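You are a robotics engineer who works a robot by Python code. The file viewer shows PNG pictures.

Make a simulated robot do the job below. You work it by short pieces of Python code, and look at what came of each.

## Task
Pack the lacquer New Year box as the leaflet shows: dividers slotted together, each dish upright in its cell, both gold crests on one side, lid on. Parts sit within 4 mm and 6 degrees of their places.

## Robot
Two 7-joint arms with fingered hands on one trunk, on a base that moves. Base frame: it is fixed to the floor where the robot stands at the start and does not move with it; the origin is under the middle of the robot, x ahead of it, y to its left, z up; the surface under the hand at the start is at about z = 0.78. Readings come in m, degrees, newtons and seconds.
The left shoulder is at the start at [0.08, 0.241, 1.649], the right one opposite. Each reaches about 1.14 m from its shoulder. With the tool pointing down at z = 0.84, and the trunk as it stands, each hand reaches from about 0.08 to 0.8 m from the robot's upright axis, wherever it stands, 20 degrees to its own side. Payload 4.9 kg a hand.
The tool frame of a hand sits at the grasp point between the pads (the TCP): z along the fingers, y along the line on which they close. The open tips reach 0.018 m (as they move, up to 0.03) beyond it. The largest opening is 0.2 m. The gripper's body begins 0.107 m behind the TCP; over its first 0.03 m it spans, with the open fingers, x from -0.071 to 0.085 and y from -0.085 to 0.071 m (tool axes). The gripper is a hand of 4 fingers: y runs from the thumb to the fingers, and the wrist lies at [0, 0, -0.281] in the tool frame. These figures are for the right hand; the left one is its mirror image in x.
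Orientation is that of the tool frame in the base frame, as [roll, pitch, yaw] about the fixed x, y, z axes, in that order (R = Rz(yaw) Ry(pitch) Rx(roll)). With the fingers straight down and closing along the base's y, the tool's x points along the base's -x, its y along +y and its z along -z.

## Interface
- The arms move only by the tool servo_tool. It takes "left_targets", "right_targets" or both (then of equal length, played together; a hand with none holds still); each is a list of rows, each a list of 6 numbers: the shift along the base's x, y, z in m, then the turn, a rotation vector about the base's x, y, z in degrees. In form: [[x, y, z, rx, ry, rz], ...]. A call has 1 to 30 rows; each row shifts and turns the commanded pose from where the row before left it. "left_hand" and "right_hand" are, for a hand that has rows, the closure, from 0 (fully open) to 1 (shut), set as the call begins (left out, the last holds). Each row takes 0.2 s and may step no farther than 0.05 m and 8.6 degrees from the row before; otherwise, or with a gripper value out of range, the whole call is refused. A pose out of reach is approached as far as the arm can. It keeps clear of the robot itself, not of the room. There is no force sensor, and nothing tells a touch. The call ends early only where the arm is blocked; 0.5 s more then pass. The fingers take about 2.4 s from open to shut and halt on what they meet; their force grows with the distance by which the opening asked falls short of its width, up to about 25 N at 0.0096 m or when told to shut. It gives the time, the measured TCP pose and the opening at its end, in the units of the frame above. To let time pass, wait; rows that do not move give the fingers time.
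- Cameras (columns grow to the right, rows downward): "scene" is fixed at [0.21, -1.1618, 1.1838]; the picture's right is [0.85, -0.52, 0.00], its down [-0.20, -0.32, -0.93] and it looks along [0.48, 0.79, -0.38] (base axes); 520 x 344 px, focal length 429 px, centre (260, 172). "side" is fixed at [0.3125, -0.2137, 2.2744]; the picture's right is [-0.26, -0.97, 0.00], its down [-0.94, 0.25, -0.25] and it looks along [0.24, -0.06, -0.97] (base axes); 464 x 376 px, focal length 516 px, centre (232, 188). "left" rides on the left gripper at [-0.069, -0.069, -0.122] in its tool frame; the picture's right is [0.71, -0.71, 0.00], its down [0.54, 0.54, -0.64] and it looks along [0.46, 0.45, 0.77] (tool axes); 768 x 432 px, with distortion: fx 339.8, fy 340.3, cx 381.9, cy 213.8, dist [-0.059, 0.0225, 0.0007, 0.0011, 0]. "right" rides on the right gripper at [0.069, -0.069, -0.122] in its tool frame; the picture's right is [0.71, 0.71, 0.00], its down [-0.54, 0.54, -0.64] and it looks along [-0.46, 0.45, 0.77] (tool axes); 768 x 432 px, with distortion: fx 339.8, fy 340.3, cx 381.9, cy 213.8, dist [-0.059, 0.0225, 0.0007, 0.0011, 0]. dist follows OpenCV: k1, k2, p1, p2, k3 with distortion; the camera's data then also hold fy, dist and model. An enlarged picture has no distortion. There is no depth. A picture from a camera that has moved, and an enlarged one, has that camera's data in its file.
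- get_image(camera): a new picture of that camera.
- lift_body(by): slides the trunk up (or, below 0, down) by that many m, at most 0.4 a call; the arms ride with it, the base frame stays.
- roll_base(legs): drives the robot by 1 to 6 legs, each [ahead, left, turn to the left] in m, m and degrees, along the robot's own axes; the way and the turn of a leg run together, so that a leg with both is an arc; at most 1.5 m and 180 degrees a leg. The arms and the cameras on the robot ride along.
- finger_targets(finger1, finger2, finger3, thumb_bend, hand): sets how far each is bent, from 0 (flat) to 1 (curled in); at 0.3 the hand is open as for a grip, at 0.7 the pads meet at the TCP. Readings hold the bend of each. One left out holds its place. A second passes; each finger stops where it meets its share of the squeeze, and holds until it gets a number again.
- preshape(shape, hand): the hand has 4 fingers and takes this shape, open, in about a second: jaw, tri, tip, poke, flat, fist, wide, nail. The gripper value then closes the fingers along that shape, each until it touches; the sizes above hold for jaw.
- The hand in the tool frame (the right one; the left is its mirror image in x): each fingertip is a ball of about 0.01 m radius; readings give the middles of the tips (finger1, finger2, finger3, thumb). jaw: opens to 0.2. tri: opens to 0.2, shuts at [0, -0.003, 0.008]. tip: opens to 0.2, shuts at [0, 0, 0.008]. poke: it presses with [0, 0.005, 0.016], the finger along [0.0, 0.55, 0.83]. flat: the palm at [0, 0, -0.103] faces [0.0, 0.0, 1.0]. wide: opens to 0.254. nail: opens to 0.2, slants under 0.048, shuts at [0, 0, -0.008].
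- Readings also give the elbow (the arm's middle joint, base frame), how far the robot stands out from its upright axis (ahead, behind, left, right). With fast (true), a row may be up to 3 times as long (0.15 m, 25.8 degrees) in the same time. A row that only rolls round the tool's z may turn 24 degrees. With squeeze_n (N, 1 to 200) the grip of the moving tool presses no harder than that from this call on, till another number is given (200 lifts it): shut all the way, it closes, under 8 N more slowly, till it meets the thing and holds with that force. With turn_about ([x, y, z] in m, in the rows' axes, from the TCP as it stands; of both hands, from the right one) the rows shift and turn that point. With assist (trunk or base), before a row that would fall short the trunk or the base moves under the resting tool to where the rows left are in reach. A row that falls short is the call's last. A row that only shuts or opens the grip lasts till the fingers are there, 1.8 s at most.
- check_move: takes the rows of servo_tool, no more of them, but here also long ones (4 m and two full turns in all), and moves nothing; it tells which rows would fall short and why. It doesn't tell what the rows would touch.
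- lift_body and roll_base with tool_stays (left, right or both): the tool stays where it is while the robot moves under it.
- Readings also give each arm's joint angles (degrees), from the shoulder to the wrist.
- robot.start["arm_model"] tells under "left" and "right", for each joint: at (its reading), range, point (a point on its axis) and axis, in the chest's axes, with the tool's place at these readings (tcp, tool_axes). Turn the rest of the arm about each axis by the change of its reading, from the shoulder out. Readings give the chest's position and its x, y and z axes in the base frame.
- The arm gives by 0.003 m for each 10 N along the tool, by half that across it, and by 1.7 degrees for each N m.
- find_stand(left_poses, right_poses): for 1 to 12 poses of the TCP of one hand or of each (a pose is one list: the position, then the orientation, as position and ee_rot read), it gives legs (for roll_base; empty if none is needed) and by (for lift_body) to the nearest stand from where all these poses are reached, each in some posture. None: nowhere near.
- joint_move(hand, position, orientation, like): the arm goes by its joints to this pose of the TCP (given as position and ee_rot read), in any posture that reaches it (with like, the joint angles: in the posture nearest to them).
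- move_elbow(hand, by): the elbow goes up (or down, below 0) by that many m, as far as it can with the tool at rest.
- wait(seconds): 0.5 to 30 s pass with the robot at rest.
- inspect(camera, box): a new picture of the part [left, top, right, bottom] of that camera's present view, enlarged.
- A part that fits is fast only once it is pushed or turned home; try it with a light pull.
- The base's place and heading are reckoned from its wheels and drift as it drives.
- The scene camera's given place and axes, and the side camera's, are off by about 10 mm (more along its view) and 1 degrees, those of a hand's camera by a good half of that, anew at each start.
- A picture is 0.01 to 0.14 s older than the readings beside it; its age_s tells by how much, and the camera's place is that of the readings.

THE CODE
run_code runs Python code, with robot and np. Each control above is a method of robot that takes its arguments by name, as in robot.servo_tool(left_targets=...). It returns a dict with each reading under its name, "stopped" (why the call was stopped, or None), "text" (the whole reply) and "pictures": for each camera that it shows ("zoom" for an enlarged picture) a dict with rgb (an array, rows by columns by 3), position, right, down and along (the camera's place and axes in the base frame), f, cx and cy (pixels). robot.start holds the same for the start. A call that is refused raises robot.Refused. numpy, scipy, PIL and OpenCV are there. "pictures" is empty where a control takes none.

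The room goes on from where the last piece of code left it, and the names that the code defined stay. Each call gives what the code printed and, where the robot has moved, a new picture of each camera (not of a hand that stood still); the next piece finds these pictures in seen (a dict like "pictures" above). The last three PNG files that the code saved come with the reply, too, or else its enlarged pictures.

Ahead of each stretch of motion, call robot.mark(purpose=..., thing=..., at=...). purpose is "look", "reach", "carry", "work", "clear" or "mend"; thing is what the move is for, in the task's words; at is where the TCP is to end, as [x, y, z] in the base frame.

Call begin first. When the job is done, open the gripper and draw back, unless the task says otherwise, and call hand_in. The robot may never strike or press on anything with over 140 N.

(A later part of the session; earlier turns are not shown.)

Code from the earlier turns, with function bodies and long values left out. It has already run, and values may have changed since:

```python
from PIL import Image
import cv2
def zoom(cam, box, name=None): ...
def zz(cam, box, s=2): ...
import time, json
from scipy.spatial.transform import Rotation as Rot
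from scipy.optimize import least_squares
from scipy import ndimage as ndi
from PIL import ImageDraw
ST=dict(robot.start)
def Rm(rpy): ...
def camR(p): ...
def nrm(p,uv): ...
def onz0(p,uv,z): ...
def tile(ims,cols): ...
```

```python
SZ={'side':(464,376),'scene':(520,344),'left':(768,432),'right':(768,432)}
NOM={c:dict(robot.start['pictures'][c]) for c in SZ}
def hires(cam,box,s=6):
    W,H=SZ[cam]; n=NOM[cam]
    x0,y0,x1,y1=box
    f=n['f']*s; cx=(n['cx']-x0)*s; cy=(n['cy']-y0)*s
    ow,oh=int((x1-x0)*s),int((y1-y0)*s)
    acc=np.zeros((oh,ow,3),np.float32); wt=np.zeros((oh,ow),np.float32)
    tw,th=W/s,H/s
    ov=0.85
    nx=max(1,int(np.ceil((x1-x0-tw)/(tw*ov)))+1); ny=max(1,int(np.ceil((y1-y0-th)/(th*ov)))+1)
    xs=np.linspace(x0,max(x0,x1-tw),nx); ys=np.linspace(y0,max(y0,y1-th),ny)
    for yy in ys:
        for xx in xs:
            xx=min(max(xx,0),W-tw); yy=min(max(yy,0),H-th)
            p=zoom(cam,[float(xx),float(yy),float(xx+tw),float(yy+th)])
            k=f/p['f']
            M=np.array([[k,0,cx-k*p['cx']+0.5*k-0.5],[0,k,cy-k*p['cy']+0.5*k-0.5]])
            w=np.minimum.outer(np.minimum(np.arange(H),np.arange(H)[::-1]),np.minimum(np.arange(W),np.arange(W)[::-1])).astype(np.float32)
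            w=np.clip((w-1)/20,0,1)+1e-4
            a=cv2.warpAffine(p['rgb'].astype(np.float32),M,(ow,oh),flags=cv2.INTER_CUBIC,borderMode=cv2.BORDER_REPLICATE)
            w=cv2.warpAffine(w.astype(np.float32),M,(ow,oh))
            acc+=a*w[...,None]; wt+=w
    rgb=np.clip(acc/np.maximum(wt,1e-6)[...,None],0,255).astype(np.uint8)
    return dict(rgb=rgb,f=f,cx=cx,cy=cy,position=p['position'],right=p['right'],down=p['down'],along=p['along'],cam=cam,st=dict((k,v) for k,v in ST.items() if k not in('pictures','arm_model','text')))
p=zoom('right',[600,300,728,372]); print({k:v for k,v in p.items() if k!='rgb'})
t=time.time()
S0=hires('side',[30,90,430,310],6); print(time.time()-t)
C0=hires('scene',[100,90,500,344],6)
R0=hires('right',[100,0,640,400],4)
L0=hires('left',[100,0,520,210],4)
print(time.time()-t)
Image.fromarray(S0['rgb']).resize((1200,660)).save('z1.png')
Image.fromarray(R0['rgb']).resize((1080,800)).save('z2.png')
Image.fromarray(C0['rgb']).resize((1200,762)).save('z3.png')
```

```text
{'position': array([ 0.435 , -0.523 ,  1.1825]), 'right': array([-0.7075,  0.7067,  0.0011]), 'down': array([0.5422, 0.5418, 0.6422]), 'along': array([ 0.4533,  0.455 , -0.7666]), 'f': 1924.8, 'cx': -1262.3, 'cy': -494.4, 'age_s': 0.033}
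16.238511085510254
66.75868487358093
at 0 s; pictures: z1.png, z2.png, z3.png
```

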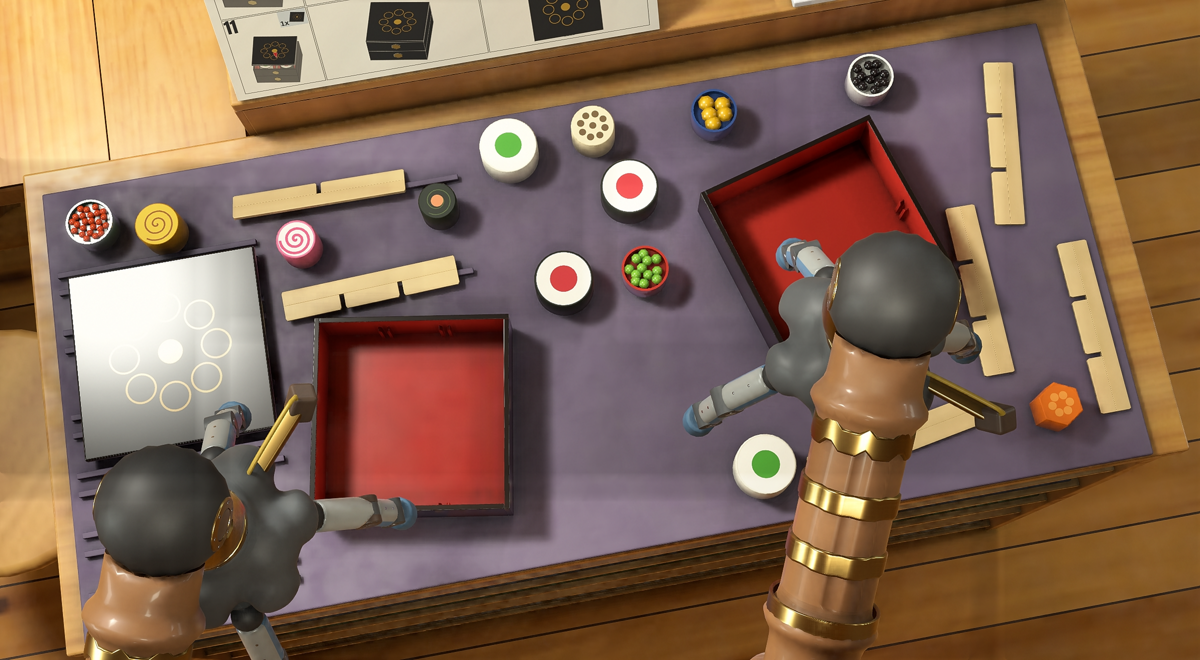

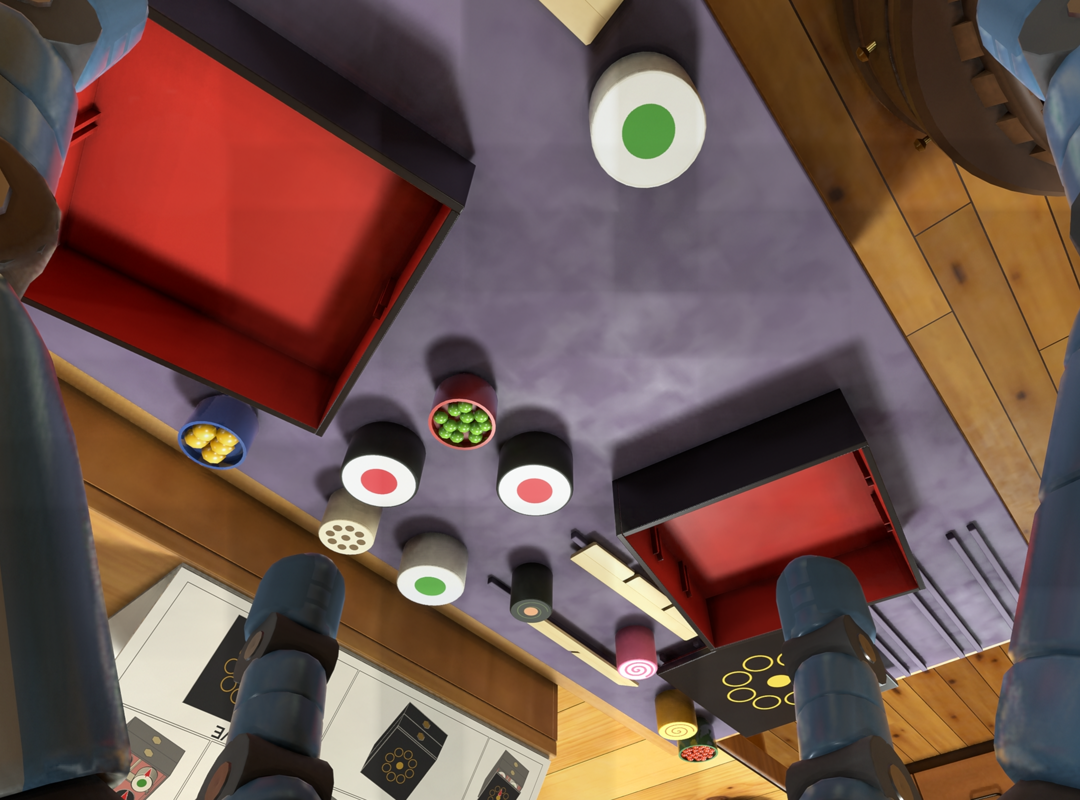

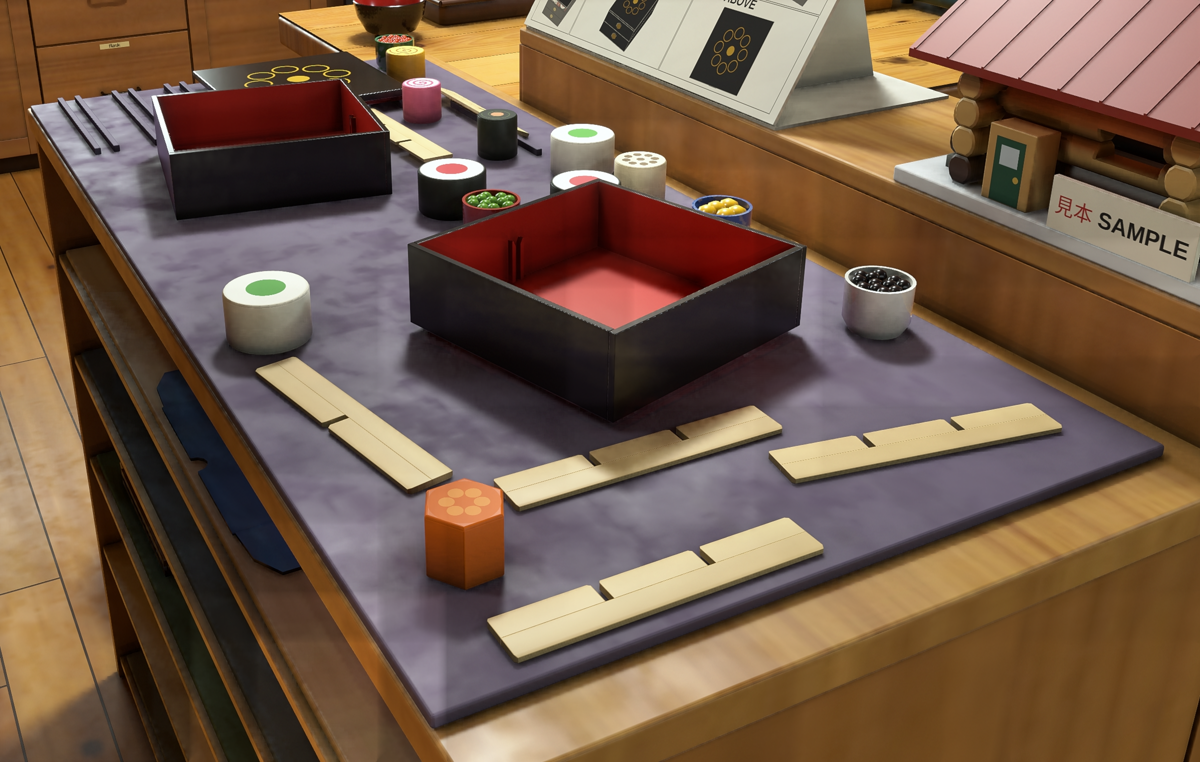

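```python
def peek(items,name,r=24,m=4,cols=6,gam=0.7):
    ims=[]
    for lab,p,(u,v) in items:
        M=np.array([[m,0,r*m-m*u+0.5*m-0.5],[0,m,r*m-m*v+0.5*m-0.5]],float)
        a=cv2.warpAffine(p['rgb'],M,(2*r*m,2*r*m),flags=cv2.INTER_CUBIC)
        a=(255*(a/255.)**gam).astype(np.uint8)
        im=Image.fromarray(a); d=ImageDraw.Draw(im); c=r*m
        for a0,a1 in((5,14),(-14,-5)):
            d.line([c+a0,c,c+a1,c],fill=(0,255,255)); d.line([c,c+a0,c,c+a1],fill=(0,255,255))
        d.point([c,c],fill=(0,255,255))
        d.rectangle([0,0,2*c-1,2*c-1],outline=(255,255,255)); d.text((3,2),lab,fill=(255,255,0))
        ims.append(im)
    tile(ims,cols).save(name)
def blob(p,uv,r=90,tol=None):
    u,v=int(uv[0]),int(uv[1]); x0,y0=max(u-r,0),max(v-r,0)
    a=cv2.GaussianBlur(p['rgb'][y0:v+r,x0:u+r].astype(np.float32),(0,0),1.0)
    c=a[v-y0-1:v-y0+2,u-x0-1:u-x0+2].reshape(-1,3).mean(0)
    d=np.linalg.norm(a-c,axis=2)
    lab,_=ndi.label(d<(tol or 55)); m=ndi.binary_fill_holes(lab==lab[v-y0,u-x0])
    ring=ndi.binary_dilation(m,iterations=5)&~ndi.binary_dilation(m,iterations=3)
    th=np.median(d[ring])/2
    lab,_=ndi.label(d<th); m=ndi.binary_fill_holes(lab==lab[v-y0,u-x0])
    yy,xx=np.nonzero(m)
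    return np.array([xx.mean()+x0+.5,yy.mean()+y0+.5])
PIC={'S0':S0,'C0':C0,'R0':R0,'L0':L0}
OBS={}
def ob(pic,name,uv): OBS[(pic,name)]=np.array(uv,float)
for n,uv in dict(G1=(765,464),G2=(508,145),R1=(563,278),R2=(629,185),kelp=(437,201)).items(): ob('S0',n,blob(S0,np.array(uv)*2))
for n,uv in dict(G1=(265,287),G2=(583,132),R1=(452,168),kelp=(498,114)).items(): ob('C0',n,blob(C0,np.array(uv)*2))
for n,uv in dict(G1=(648,131),G2=(430,586),R1=(534,490),R2=(378,481),kelp=(531,611)).items(): ob('R0',n,blob(R0,np.array(uv)*2))
for n,uv in dict(lotus=(593,125),lidc=(170,351.5),LFL=(314,318),LFR=(509,314),LNR=(511,510),UFL=(702,192),UFR=(869,115),matFR=(1036,25),matNR=(1152,455),matFL=(43,196),carrot=(1062,404),railA=(458,177),railB=(474,270),lidFL=(68,277),lidNL=(84,459),lidFR=(254,246)).items(): ob('S0',n,np.array(uv)*2)
for n,uv in dict(lotus=(640,159),lidc=(298,78.5),LFL=(344,77),LFR=(390,131),LNR=(172,154),LNL=(151,96),UFL=(597,180),UFR=(806,246),UNL=(408,244),UNR=(613,334),matFR=(1164,446),matNR=(436,720),carrot=(465,497),railA=(538,149),lidFL=(343,48),lidNL=(193,71),matNL=(31,106),r1=(96,149),r2=(115,146)).items(): ob('C0',n,np.array(uv)*2)
for n,uv in dict(lotus=(346,537),LFL=(714,651),LFR=(620,537),LNR=(868,443),LNL=(924,588),UFL=(321,436),UNL=(463,209),railA=(490,579),railB=(574,534),lidFL=(752,737),lidFR=(657,674),r1=(973,524),r2=(950,535)).items(): ob('R0',n,np.array(uv)*2)
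def peekpic(pic,name,names=None,**k): peek([(n,PIC[pic],uv) for (q,n),uv in OBS.items() if q==pic and (names is None or n in names)],name,**k)
peekpic('S0','z1.png');peekpic('C0','z2.png');peekpic('R0','z3.png')
```

```text
at 0 s; pictures: z1.png, z2.png, z3.png
```

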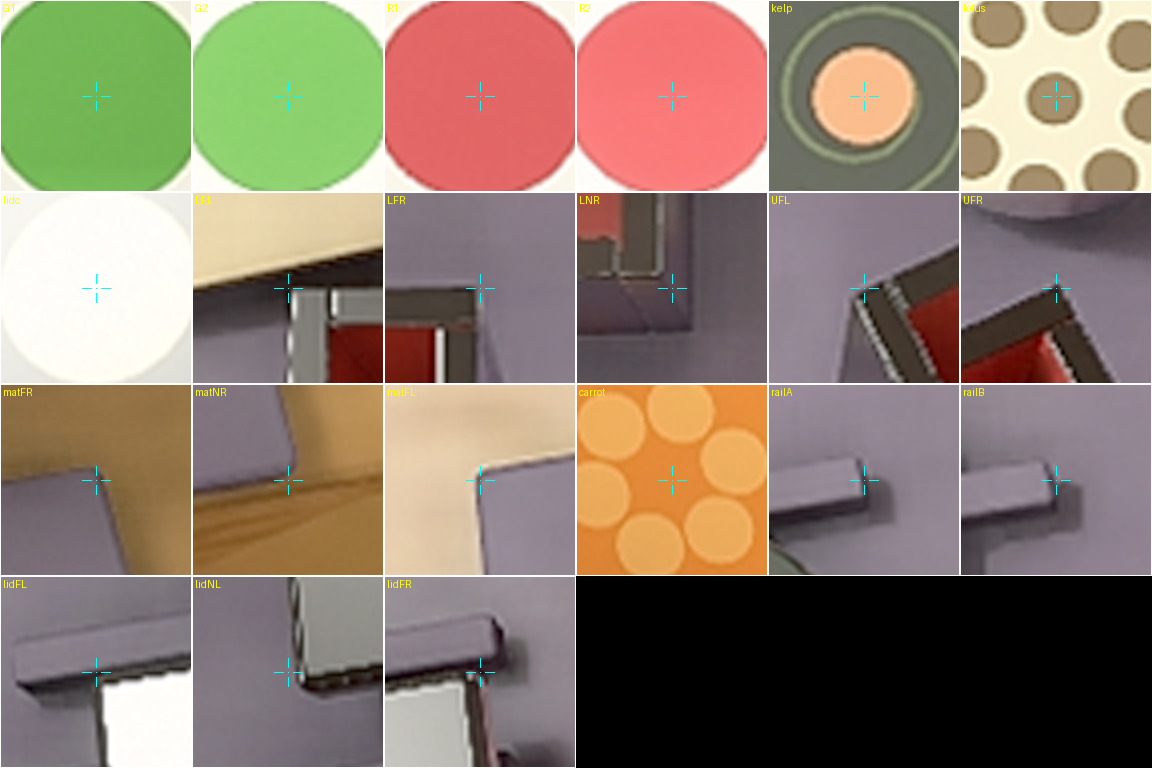

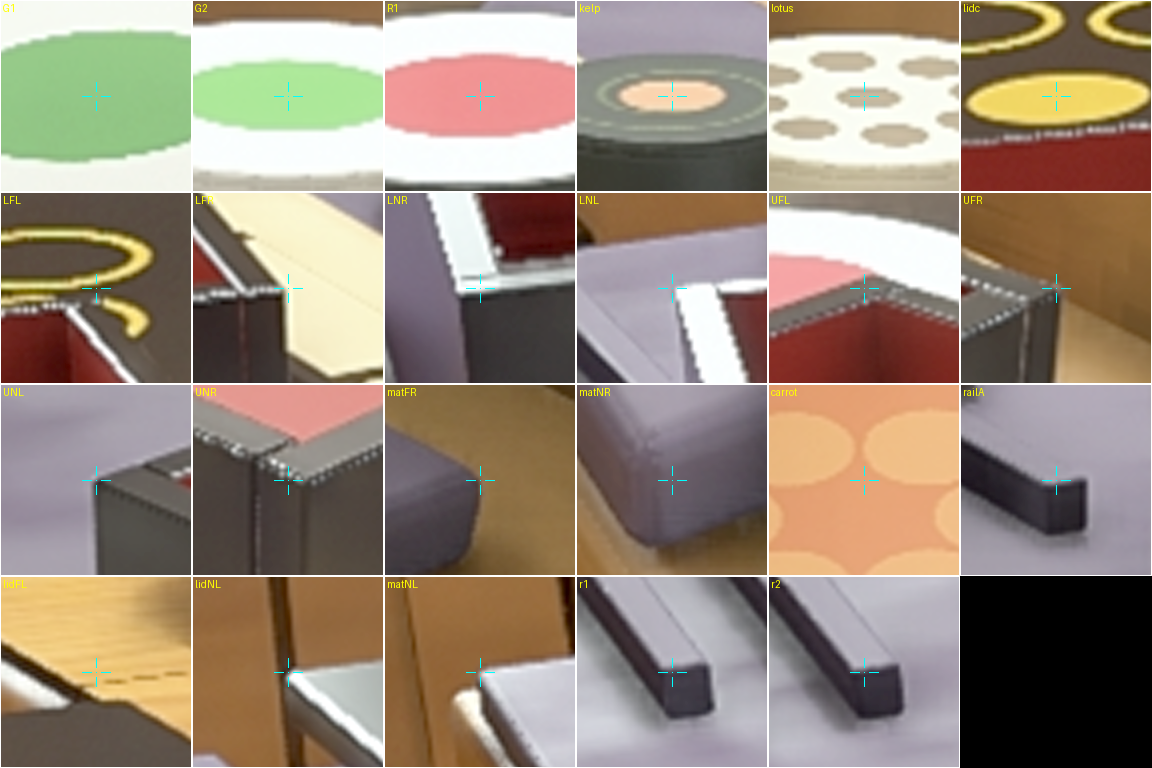

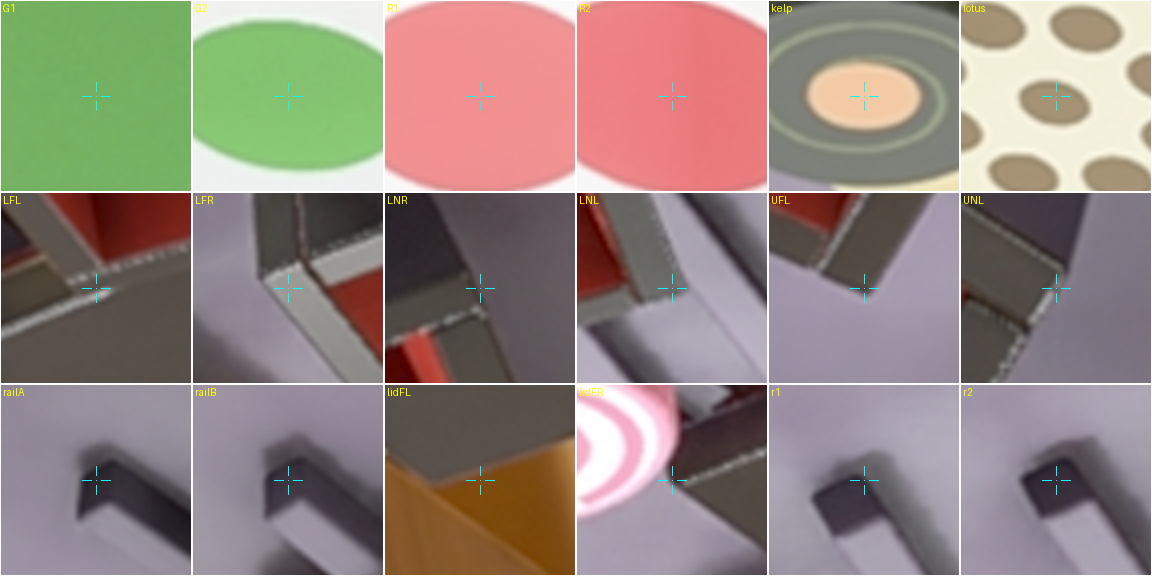

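```python
def fix(pic,d,r=24,m=4):
    T=2*r*m
    for n,(X,Y) in d.items(): OBS[(pic,n)]=OBS[(pic,n)]+np.array([(X%T)-T/2,(Y%T)-T/2])/m
fix('S0',dict(lotus=(1054,99),lidc=(98,287),LFL=(289,289),LFR=(477,288),LNR=(664,276),UFL=(851,296),UFR=(1059,284),matFR=(102,466),matNR=(297,470),matFL=(475,471),carrot=(665.3,478.3),railA=(861,476),railB=(1049,479),lidFL=(93,677),lidNL=(301,692),lidFR=(474,671)))
fix('C0',dict(lotus=(868,97),lidc=(1059,98),LFL=(77,301),LFR=(283,292),LNR=(460,294),LNL=(674,286),UFL=(874,275),UFR=(1061,289),UNL=(94,480),UNR=(303,481),matFR=(480,478),matNR=(652,441),carrot=(861,514),railA=(1066,479),lidFL=(128,702),lidNL=(287,674),matNL=(479,669),r1=(686,665),r2=(877,665)))
fix('R0',dict(lotus=(1054,102),LFL=(95,295),LFR=(260,277),LNR=(470,277),LNL=(688,291),UFL=(869,297),UNL=(1068,273),railA=(94,510),railB=(286,510),lidFL=(434,485),lidFR=(668,482),r1=(857,526),r2=(1063,510)))
Image.fromarray((255*(L0['rgb']/255.)**0.7).astype(np.uint8)).save('z1.png')
Image.fromarray(S0['rgb'][800:1320,60:900]).save('z2.png')
```

```text
at 0 s; pictures: z1.png, z2.png
```

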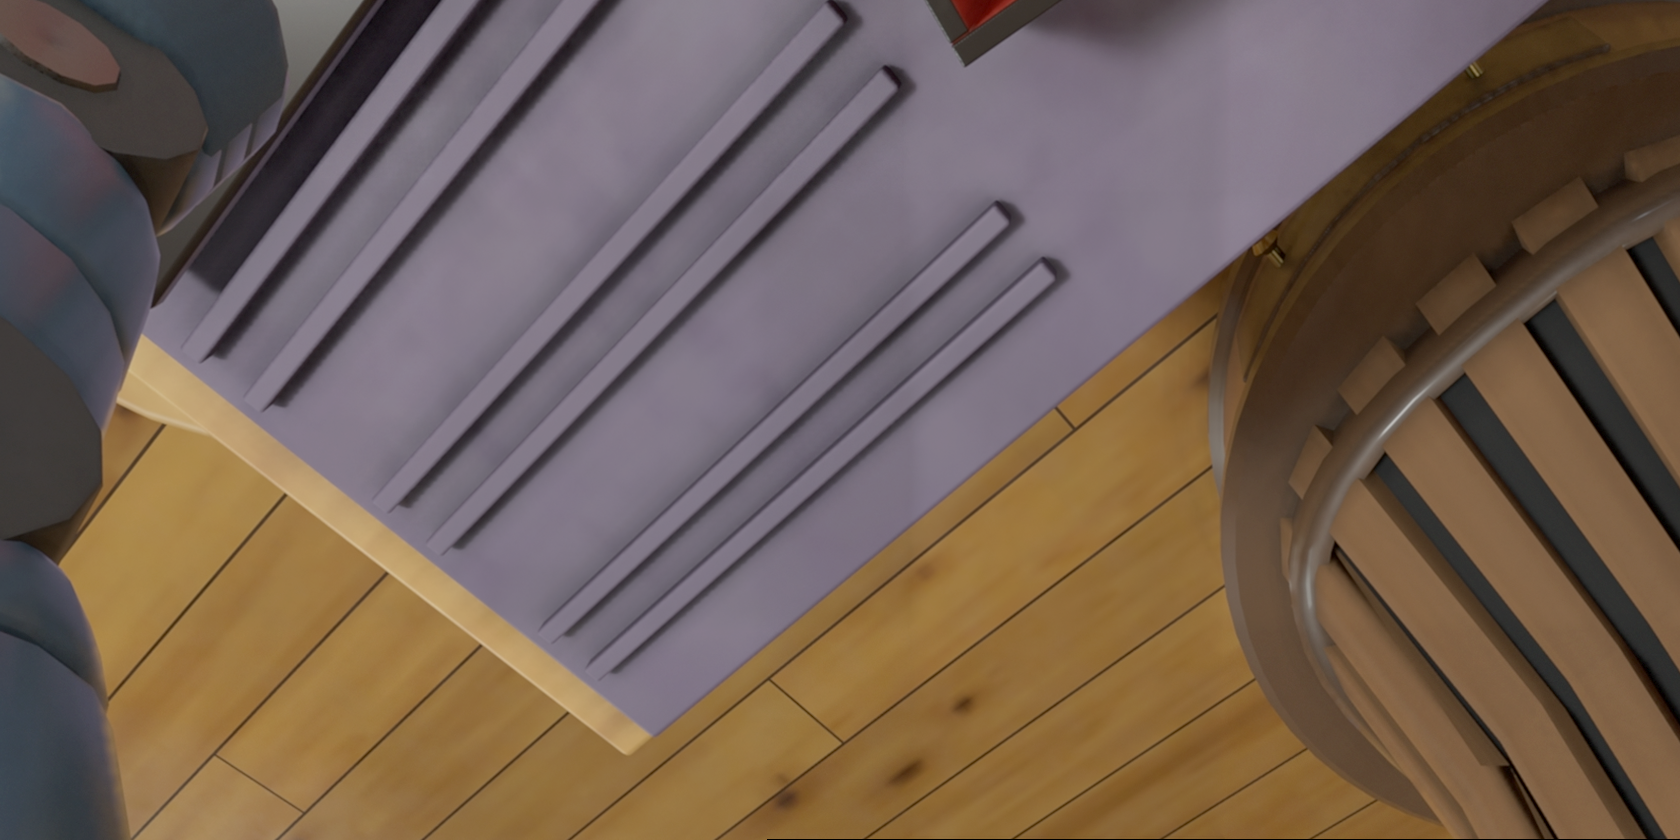

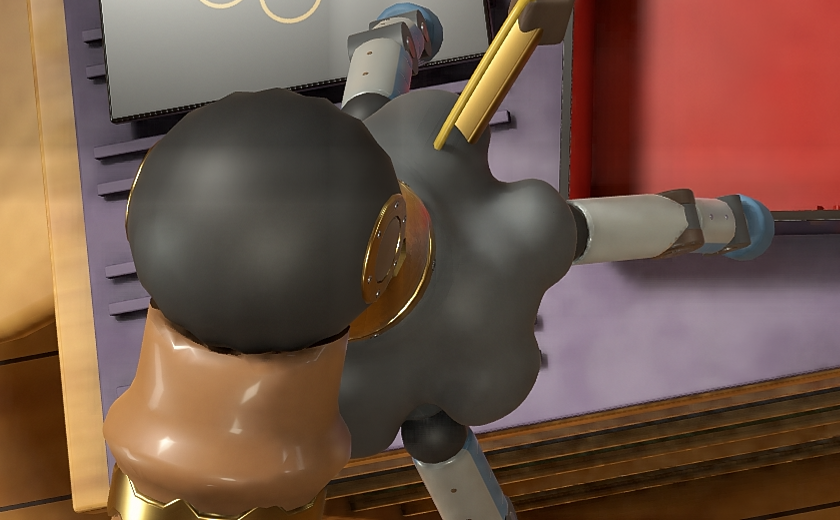

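```python
for n,uv in dict(r1=(1048,267),r2=(1001,211),LNL=(965,68),matNL=(653,736),r3l=(438,547),r4l=(383,503),r5l=(255,405),r6l=(193,355)).items(): ob('L0',n,uv)
for n,uv in dict(r6l=(155,951),r5l=(157,989),r4l=(166,1072),r3l=(170,1110)).items(): ob('S0',n,uv)
CAL={c:np.zeros(6) for c in SZ}; DEL={}; PTS={}
def pose_of(p,cal=None,dl=None):
    c=CAL[p['cam']] if cal is None else cal
    R=camR(p); t=np.array(p['position'],float)
    if dl is None: dl=p.get('dl',np.zeros(6))
    t=t+R@c[:3]+dl[:3]; R=Rot.from_rotvec(dl[3:]).as_matrix()@R@Rot.from_rotvec(c[3:]).as_matrix()
    return R,t
def proj(p,X,Rt=None):
    R,t=Rt or pose_of(p); q=(np.atleast_2d(X)-t)@R; n=q[:,:2]/q[:,2:]
    if p.get('dist') is not None:
        k1,k2,p1,p2,k3=p['dist']; x,y=n.T; r2=x*x+y*y; g=1+k1*r2+k2*r2*r2
        n=np.c_[x*g+2*p1*x*y+p2*(r2+2*x*x),y*g+p1*(r2+2*y*y)+2*p2*x*y]
    return n*[p['f'],p.get('fy',p['f'])]+[p['cx'],p['cy']]
def rays(p,uv):
    R,t=pose_of(p); n=nrm(p,uv); d=np.c_[n,np.ones(len(n))]@R.T
    return t,d/np.linalg.norm(d,axis=1)[:,None]
def onz(p,uv,z):
    t,d=rays(p,uv); return t+d*((z-t[2])/d[:,2])[:,None]
def tri(lst):
    A=np.zeros((3,3));b=np.zeros(3)
    for p,uv in lst:
        t,d=rays(p,uv); P=np.eye(3)-np.outer(d[0],d[0]); A+=P;b+=P@t
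    return np.linalg.solve(A,b)
LEVEL=[['LFL','LFR','LNR','LNL'],['UFL','UFR','UNL','UNR'],['matFR','matNR','matFL','matNL'],['r1','r2','railA','railB','r3l','r4l','r5l','r6l'],['G1','G2'],['R1','R2']]
def BA(verbose=True):
    names=sorted({n for _,n in OBS}); names=[n for n in names if sum(1 for (_,m) in OBS if m==n)>=2]
    pics=sorted({q for q,_ in OBS}); hp=[q for q in pics if PIC[q]['cam'] in('left','right')]
    cams=list(SZ)
    for n in names: PTS[n]=tri([(PIC[q],uv) for (q,m),uv in OBS.items() if m==n])
    x0=np.concatenate([CAL[c] for c in cams]+[PIC[q].get('dl',np.zeros(6)) for q in hp]+[PTS[n] for n in names])
    byp={q:[n for (r,n) in OBS if r==q and n in names] for q in pics}
    uvs={q:np.array([OBS[(q,n)] for n in byp[q]]) for q in pics}
    ix={q:[names.index(n) for n in byp[q]] for q in pics}
    def un(x):
        cal={c:x[6*i:6*i+6] for i,c in enumerate(cams)}
        dl={q:x[24+6*i:30+6*i] for i,q in enumerate(hp)}
        return cal,dl,x[24+6*len(hp):].reshape(-1,3)
    def f(x):
        cal,dl,P=un(x); r=[]
        for q in pics:
            if not byp[q]: continue
            p=PIC[q]; Rt=pose_of(p,cal[p['cam']],dl.get(q,np.zeros(6)))
            r.append(((proj(p,P[ix[q]],Rt)-uvs[q])/p.get('sig',1.0)).ravel())
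        for c in cams:
            s=[.007,.007,.012,.012,.012,.012] if c in('side','scene') else [.004,.004,.006,.007,.007,.007]
            r.append(cal[c]/s)
        for q in hp: r.append(dl[q]/SIGH)
        for g in LEVEL:
            z=np.array([P[names.index(n),2] for n in g if n in names])
            if len(z)>1: r.append((z-z.mean())/0.0004)
        return np.concatenate(r)
    s=least_squares(f,x0,x_scale=0.001,loss='soft_l1',f_scale=2.0)
    cal,dl,P=un(s.x)
    for c in cams: CAL[c]=cal[c].copy()
    for q in hp: PIC[q]['dl']=dl[q].copy()
    for n,X in zip(names,P): PTS[n]=X.copy()
    C=np.linalg.inv(s.jac.T@s.jac); sd=np.sqrt(np.diag(C))
    if verbose:
        for i,c in enumerate(cams): print(c,CAL[c][:3]*1000,np.degrees(CAL[c][3:]),'sd',(sd[6*i:6*i+3]*1000).round(1),np.degrees(sd[6*i+3:6*i+6]).round(2))
        for q in hp: print(q,(dl[q][:3]*1000).round(1),np.degrees(dl[q][3:]).round(2))
        for q in pics:
            if not byp[q]: continue
            e=proj(PIC[q],P[ix[q]])-uvs[q]; print(q,'rms',np.sqrt((e**2).mean()).round(2),[(n,v.round(1)) for n,v in zip(byp[q],e) if np.abs(v).max()>2.5])
    return {n:sd[24+6*len(hp)+3*i:27+6*len(hp)+3*i] for i,n in enumerate(names)}
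SIGH=np.array([.0007]*3+[.0015]*3)
sd=BA()
for n in PTS: print(n,PTS[n],(sd[n]*1000).round(1))
for a,b in [('LFL','LFR'),('LFR','LNR'),('LNR','LNL'),('LNL','LFL'),('UFL','UFR'),('UFL','UNL'),('lidFL','lidFR'),('lidFL','lidNL')]: print(a,b,np.linalg.norm(PTS[a]-PTS[b]))
```

```text
side [ 0.678  -4.6783 -5.8517] [ 0.3176 -0.1937  0.2159] sd [4.6 5.2 8.7] [0.2  0.17 0.24]
scene [-12.3144   7.6078  -0.6125] [-0.3709  0.1293  0.8776] sd [4.7 4.3 6.6] [0.07 0.23 0.11]
left [ 1.5569  0.4979 -7.4069] [-0.0648  0.0961 -0.3319] sd [3.5 3.2 4.2] [0.31 0.3  0.28]
right [-0.108   1.1355  7.4811] [-0.4311  0.1765 -0.3568] sd [3.  3.1 3.9] [0.13 0.19 0.21]
L0 [-0.  -0.1  0.1] [ 0.01 -0.    0.01]
R0 [ 0.1  0.1 -0. ] [ 0.01 -0.01  0.02]
C0 rms 0.42 []
L0 rms 0.22 []
R0 rms 0.37 []
S0 rms 0.55 [('LFL', array([-0.1,  2.7]))]
G1 [ 0.4849 -0.4121  0.8205] [3.1 3.2 4.7]
G2 [ 0.8603 -0.2556  0.8205] [4.2 3.9 4.8]
LFL [ 0.7295 -0.032   0.8421] [3.9 4.4 4.7]
LFR [ 0.6858 -0.2128  0.8423] [3.5 3.6 4.7]
LNL [0.5503 0.0122 0.8423] [3.5 4.2 4.6]
LNR [ 0.5055 -0.1679  0.8425] [3.2 3.5 4.7]
R1 [ 0.7118 -0.2736  0.8205] [3.6 3.6 4.8]
R2 [ 0.7868 -0.3611  0.8205] [3.9 3.6 4.8]
UFL [ 0.7528 -0.4231  0.8482] [3.7 3.5 4.6]
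UFR [ 0.7869 -0.6058  0.8484] [4.  4.  4.6]
UNL [ 0.5699 -0.4571  0.8483] [3.2 3.3 4.6]
carrot [ 0.4667 -0.7005  0.8206] [3.5 4.  4.7]
kelp [ 0.8208 -0.1732  0.8246] [4.1 4.  4.8]
lidFL [0.8461 0.1992 0.8043] [4.8 5.9 5. ]
lidFR [0.8298 0.0149 0.8049] [4.4 4.8 5. ]
lidNL [0.6611 0.2145 0.805 ] [4.2 5.7 4.9]
lidc [0.7458 0.1151 0.8057] [4.2 5.2 4.9]
lotus [ 0.858  -0.3426  0.8207] [4.2 3.8 4.8]
matFR [ 0.8586 -0.8225  0.7839] [4.8 5.  4.9]
matNL [0.4892 0.2549 0.7838] [4.1 5.9 4.9]
matNR [ 0.4008 -0.7826  0.7838] [3.7 4.4 4.9]
r1 [0.5014 0.042  0.7912] [3.6 4.5 4.9]
r2 [0.5195 0.0406 0.7912] [3.6 4.5 4.9]
r3l [0.576  0.2353 0.7911] [4.  5.7 4.9]
r4l [0.5945 0.2337 0.7911] [4.1 5.7 4.9]
r5l [0.6342 0.231  0.7912] [4.2 5.7 4.9]
r6l [0.6524 0.2289 0.7913] [4.2 5.7 4.9]
railA [ 0.8517 -0.1984  0.7912] [4.3 4.  4.9]
railB [ 0.752  -0.1897  0.7912] [3.8 3.9 4.9]
LFL LFR 0.18601224821327744
LFR LNR 0.18579550564018874
LNR LNL 0.18558356136952933
LNL LFL 0.18460872979396153
UFL UFR 0.18595305500103546
UFL UNL 0.18598489506521446
lidFL lidFR 0.18505751137874815
lidFL lidNL 0.18566662343452559
at 0 s; pictures: none, as the robot has not moved
```

```python
def ortho(p,c,z,size=(0.2,0.2),res=0.00025,ang=0.,gam=1.0,grid=0.01,name=None,frame=None):
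    # picture of plane: up = direction ang (deg from +x), right = ang-90
    if frame is None:
        a=np.radians(ang); up=np.array([np.cos(a),np.sin(a),0]); rt=np.array([np.sin(a),-np.cos(a),0]); o=np.array([c[0],c[1],z])
    else: o,rt,up=frame
    W,H=int(round(size[0]/res)),int(round(size[1]/res))
    u=(np.arange(W)+.5-W/2)*res; v=(H/2-np.arange(H)-.5)*res
    X=o+u[None,:,None]*rt+v[:,None,None]*up
    uv=proj(p,X.reshape(-1,3)).reshape(H,W,2).astype(np.float32)-0.5
    a=cv2.remap(p['rgb'],uv[...,0],uv[...,1],cv2.INTER_CUBIC)
    a=(255*(a/255.)**gam).astype(np.uint8)
    im=Image.fromarray(a)
    if grid:
        d=ImageDraw.Draw(im)
        for i in range(-40,41):
            for j in range(-40,41):
                x=W/2+i*grid/res; y=H/2+j*grid/res
                k=4 if (i%5==0 and j%5==0) else 1
                d.line([x-k,y,x+k,y],fill=(0,255,255)); d.line([x,y-k,x,y+k],fill=(0,255,255))
    if name: im.save(name)
    return im
def sq(names):
    P=np.array([PTS[n] for n in names]); c=P.mean(0)
    e=(P[0]-P[3])+(P[1]-P[2]); g=(P[0]-P[1])+(P[3]-P[2]); e=e+np.array([g[1],-g[0],0])
    return c,np.degrees(np.arctan2(e[1],e[0]))
PTS['UNR']=onz(C0,OBS[('C0','UNR')],0.8483)[0]
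LC,LA=sq(['LFL','LFR','LNR','LNL']); UC,UA=sq(['UFL','UFR','UNR','UNL']); print(LC,LA,UC,UA)
ZM=0.784
D0={'a':[(984,62),(1012,62),(1026,223),(996,224)],'b':[(945,208),(973,204),(1015,372),(985,377)],'c':[(1057,244),(1086,240),(1131,408),(1101,414)],'d':[(281,293),(454,255),(460,283),(286,321)],'e':[(233,196),(404,169),(406,190),(233,218)]}
for k,v in D0.items():
    P=onz(S0,np.array(v)*2,ZM+0.003); print(k,P.mean(0),np.linalg.norm(P-np.roll(P,1,0),axis=1))
P=onz(C0,np.array([(254,370),(295,356),(454,473),(411,490)])*2,ZM+0.003);print('f',P.mean(0),np.linalg.norm(P-np.roll(P,1,0),axis=1),P)
ortho(S0,LC,0.8423,(0.24,0.24),0.00025,LA,0.6,name='z1.png')
ortho(C0,(0.6,-0.65),ZM+0.003,(0.4,0.55),0.0005,0,1,0.05,name='z2.png')
ortho(S0,(0.6,-0.65),ZM+0.003,(0.4,0.55),0.0005,0,1,0.05,name='z3.png')
```

```text
[ 0.6178 -0.1001  0.8423] -13.845141870601024 [ 0.6783 -0.5314  0.8483] 10.516694996186851
a [ 0.7425 -0.7466  0.787 ] [0.1756 0.029  0.1746 0.0303]
b [ 0.6013 -0.6718  0.787 ] [0.1766 0.0288 0.1761 0.0302]
c [ 0.5364 -0.7688  0.787 ] [0.1756 0.0297 0.1739 0.0303]
d [ 0.7623 -0.0864  0.787 ] [0.0295 0.1762 0.0299 0.1763]
e [ 0.873  -0.0585  0.787 ] [0.0234 0.175  0.0227 0.1765]
f [ 0.4786 -0.5434  0.787 ] [0.1765 0.0304 0.1779 0.0282] [[ 0.455  -0.4569  0.787 ]
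 [ 0.4851 -0.4535  0.787 ]
 [ 0.5013 -0.6307  0.787 ]
 [ 0.4731 -0.6325  0.787 ]]
at 0 s; pictures: z1.png, z2.png, z3.png
```

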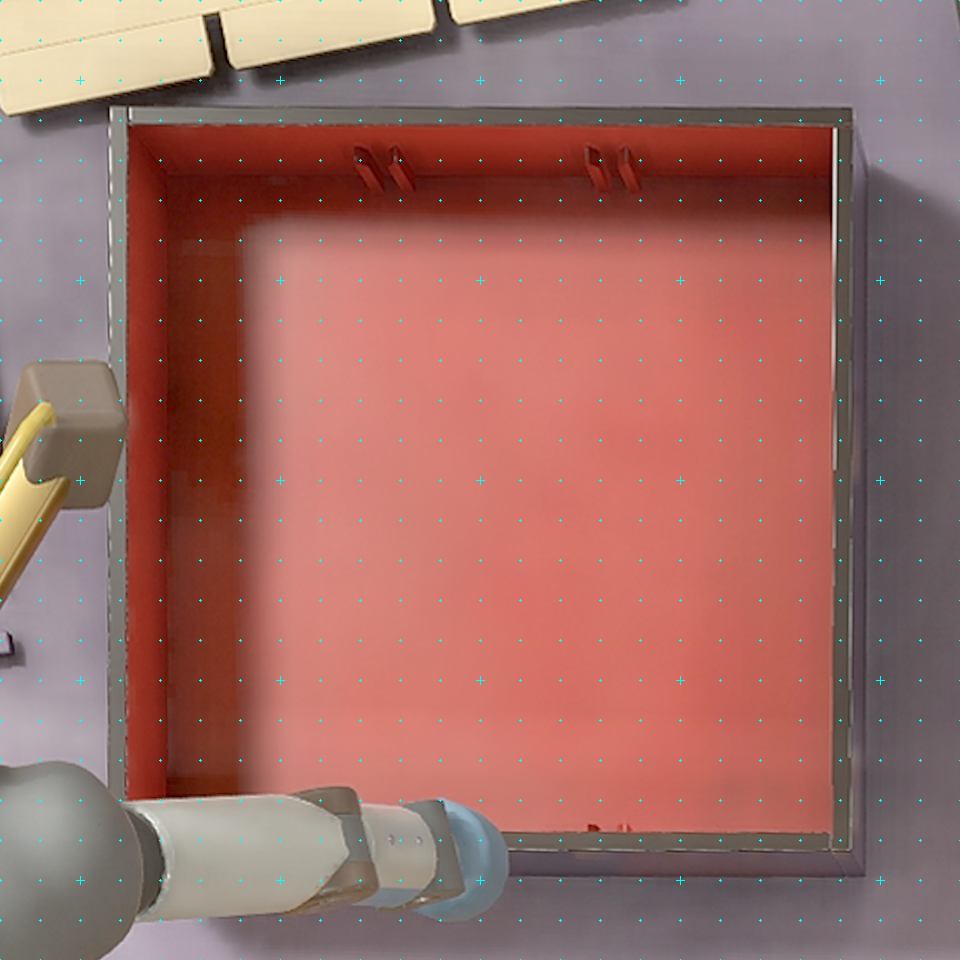

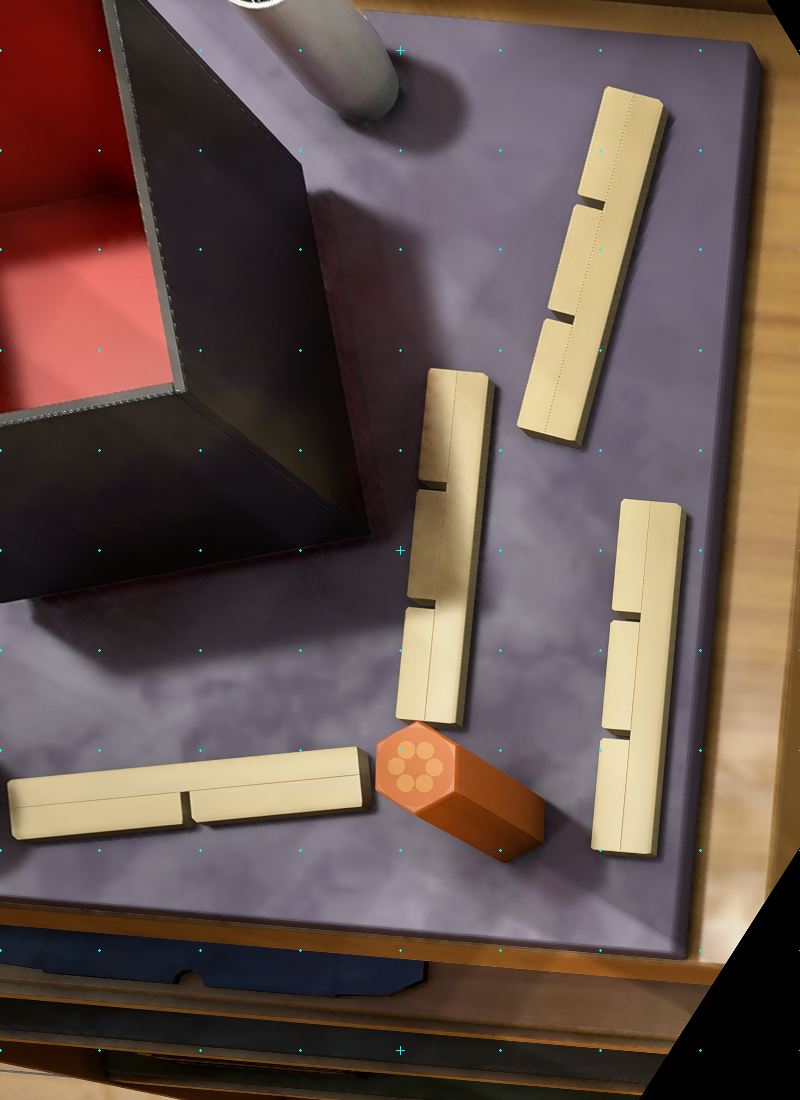

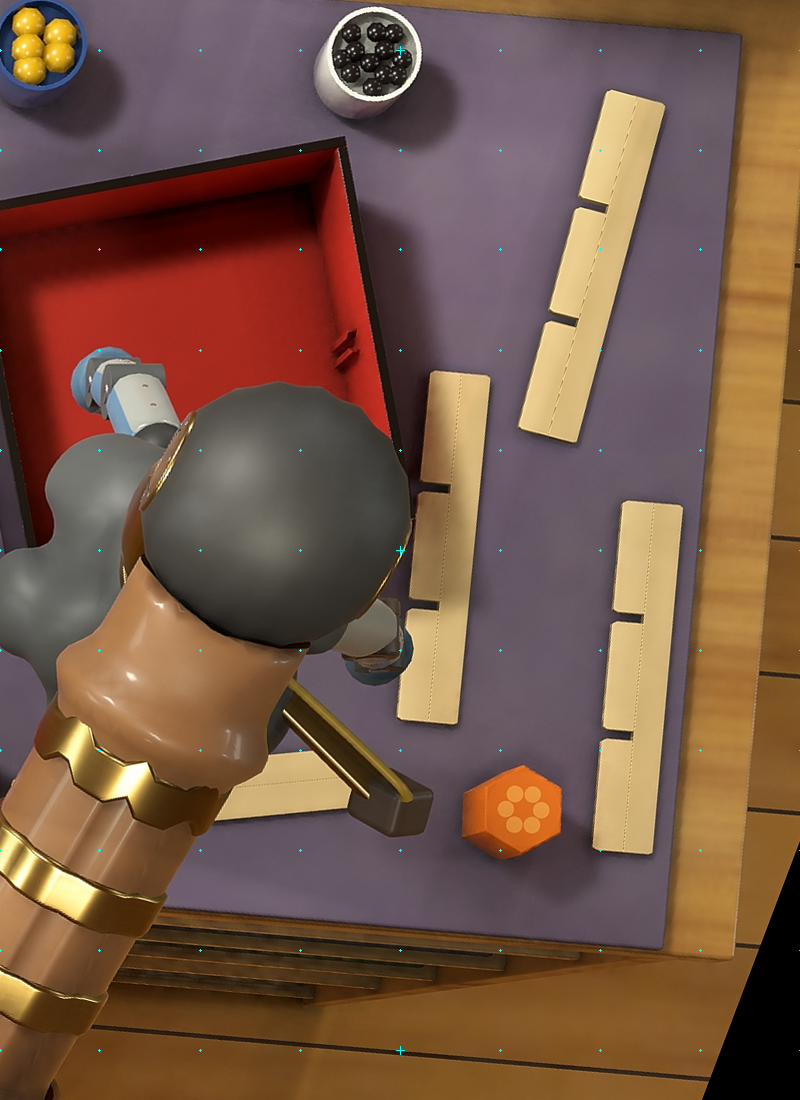

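```python
H0=hires('scene',[95,0,275,110],6)
Image.fromarray((255*(H0['rgb']/255.)**0.7).astype(np.uint8)).save('z1.png')
DISH=dict(roe=(89,222),yellow=(158,224),pink=(296,240),kelp=(437,201),lotus=(593,125),peas=(645,269),chest=(714,110),beans=(871,76),carrot=(1062,404),G1=(765,464),G2=(508,145),R1=(563,278),R2=(629,185))
ims=[]
DP={}
for n,uv in DISH.items():
    z=0.8246 if n=='kelp' else 0.8205
    DP[n]=onz(S0,np.array(uv)*2,z)[0]; print(n,DP[n])
    ims.append(ortho(S0,DP[n],z,(0.07,0.07),0.00025,0,0.8,0.01))
tile(ims,5).save('z2.png')
Image.fromarray((255*(C0['rgb'][40:620,700:1900]/255.)**0.7).astype(np.uint8)).save('z3.png')
```

```text
roe [0.8912 0.1641 0.8205]
yellow [0.8712 0.0986 0.8205]
pink [ 0.8191 -0.0294  0.8205]
kelp [ 0.8203 -0.173   0.8246]
lotus [ 0.8583 -0.3428  0.8205]
peas [ 0.7002 -0.3529  0.8205]
chest [ 0.8418 -0.4643  0.8205]
beans [ 0.8351 -0.6276  0.8205]
carrot [ 0.4663 -0.7013  0.8205]
G1 [ 0.4856 -0.4111  0.8205]
G2 [ 0.8602 -0.2552  0.8205]
R1 [ 0.7125 -0.2731  0.8205]
R2 [ 0.7877 -0.3608  0.8205]
at 0 s; pictures: z1.png, z2.png, z3.png
```

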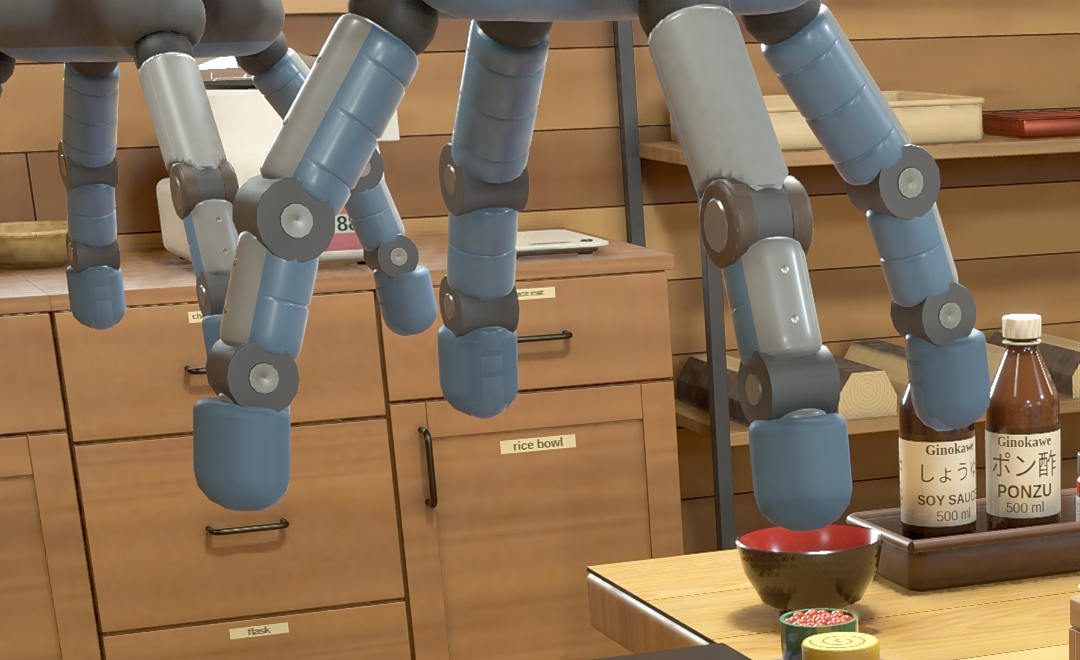

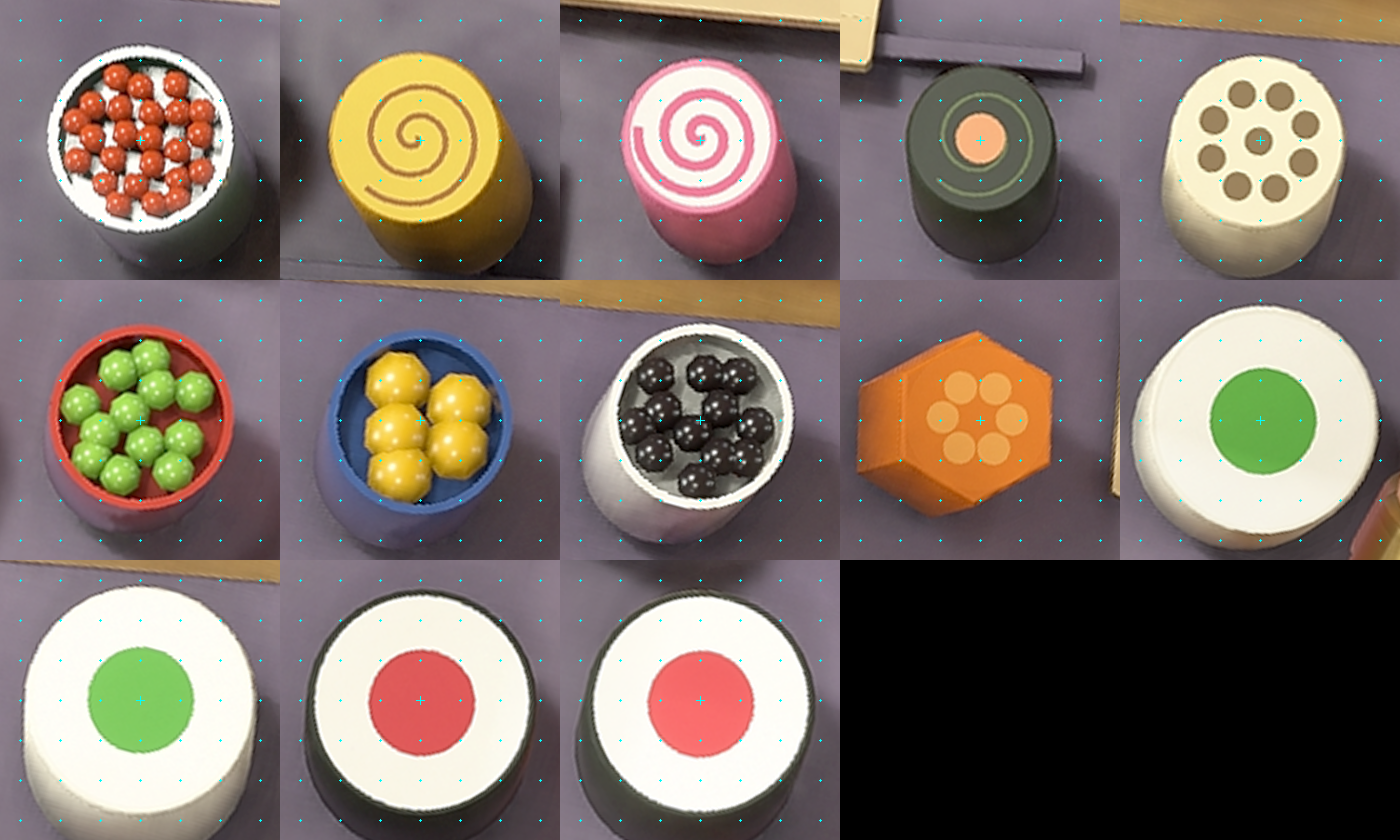

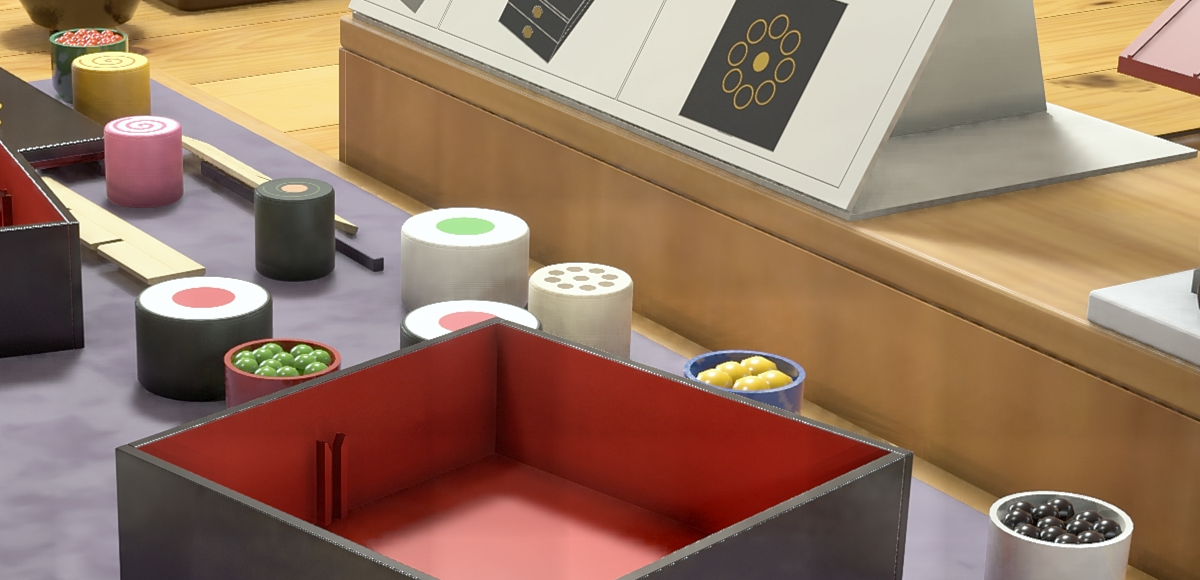

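```python
o=np.array(ST['right_position'])+[0,0,0.045]
ortho(H0,None,None,(0.28,0.16),0.00025,gam=0.7,frame=(np.array(ST['right_position'])+[0,0,0.05],np.array([1.,0,0]),np.array([0,0,1.])),name='z1.png')
# ledge
print('ledge top-left', tri([(S0,(235*2,100*2)),(C0,(700+340,40+20))]), 'bottom',tri([(S0,(247*2,136*2)),(C0,(700+341,40+162))]))
print('leaflet corner', tri([(S0,(660*2,28*2)),(C0,(700+850,40+217))]))
print(onz(S0,[(1064*2,2*2),(700*2,50*2)],0.86))
print('table corners',onz(S0,[(1186*2,452*2),(68*2,655*2),(24*2,176*2)],0.78))
AM=robot.start['arm_model']
def skew(a): return np.array([[0,-a[2],a[1]],[a[2],0,-a[0]],[-a[1],a[0],0]])
class Arm:
    def __init__(s,h):
        m=AM[h]; s.h=h; s.q0=np.radians(m['at']); s.rng=np.radians(m['range']); s.P=np.array(m['point']); s.A=np.array(m['axis']); s.A/=np.linalg.norm(s.A,axis=1)[:,None]
        s.t=np.array(m['tcp']); s.R=Rot.from_matrix(np.array(m['tool_axes']).T).as_matrix(); s.K=[skew(a) for a in s.A]; s.K2=[k@k for k in s.K]
    def fk(s,q):
        R=np.eye(3);t=np.zeros(3);Ps=[];As=[]
        for i in range(7):
            Ps.append(R@s.P[i]+t);As.append(R@s.A[i]); d=q[i]-s.q0[i]
            Ri=np.eye(3)+np.sin(d)*s.K[i]+(1-np.cos(d))*s.K2[i]
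            t=t+R@(s.P[i]-Ri@s.P[i]); R=R@Ri
        return R@s.t+t,R@s.R,np.array(Ps),np.array(As)
    def ik(s,p,R,q,it=60,pref=0.3):
        q=np.array(q,float); mid=s.rng.mean(1); half=(s.rng[:,1]-s.rng[:,0])/2
        for k in range(it):
            t,Rc,Ps,As=s.fk(q); e=np.r_[p-t,0.3*Rot.from_matrix(R@Rc.T).as_rotvec()]
            J=np.vstack([np.cross(As,t-Ps).T,0.3*As.T]); Ji=J.T@np.linalg.inv(J@J.T+1e-5*np.eye(6))
            u=(q-mid)/half; g=-(np.sign(u)*np.abs(u)**5)*pref*(k<it-5)
            dq=Ji@e+(np.eye(7)-Ji@J)@g; dq*=min(1,0.3/max(np.abs(dq).max(),1e-9))
            q=np.clip(q+dq,s.rng[:,0],s.rng[:,1])
        t,Rc,Ps,As=s.fk(q); err=np.linalg.norm(np.r_[p-t,0.3*Rot.from_matrix(R@Rc.T).as_rotvec()])
        return q,err,np.degrees(np.minimum(q-s.rng[:,0],s.rng[:,1]-q))
ARM={h:Arm(h) for h in('left','right')}
def down(yaw):
    # tool z down, tool y (thumb->finger2) pointing at heading yaw (deg from +x)
    a=np.radians(yaw); y=np.array([np.cos(a),np.sin(a),0]); z=np.array([0,0,-1.]); return np.c_[np.cross(y,z),y,z]
print(down(90),Rm(ST['right_ee_rot']),Rm(ST['left_ee_rot']),ARM['right'].R,ARM['left'].R,sep='\n')
```

```text
ledge top-left [ 0.9608 -0.0052  0.855 ] bottom [0.9605 0.0012 0.7721]
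leaflet corner [ 0.9255 -0.4303  0.859 ]
[[ 0.8458 -0.8257  0.86  ]
 [ 0.892  -0.4619  0.86  ]]
table corners [[ 0.3939 -0.8153  0.78  ]
 [ 0.4895  0.2711  0.78  ]
 [ 0.9733  0.23    0.78  ]]
[[-1.  0.  0.]
 [ 0.  1.  0.]
 [ 0.  0. -1.]]
[[-1.      0.     -0.0017]
 [ 0.      1.      0.0017]
 [ 0.0017  0.0017 -1.    ]]
[[-1.     -0.0017 -0.    ]
 [-0.0017  1.      0.0017]
 [ 0.      0.0017 -1.    ]]
[[-1.     -0.0001  0.0045]
 [-0.0001  1.     -0.0013]
 [-0.0045 -0.0013 -1.    ]]
[[-1.     -0.0001  0.0047]
 [-0.0001  1.     -0.0012]
 [-0.0047 -0.0012 -1.    ]]
at 0 s; pictures: z1.png
```

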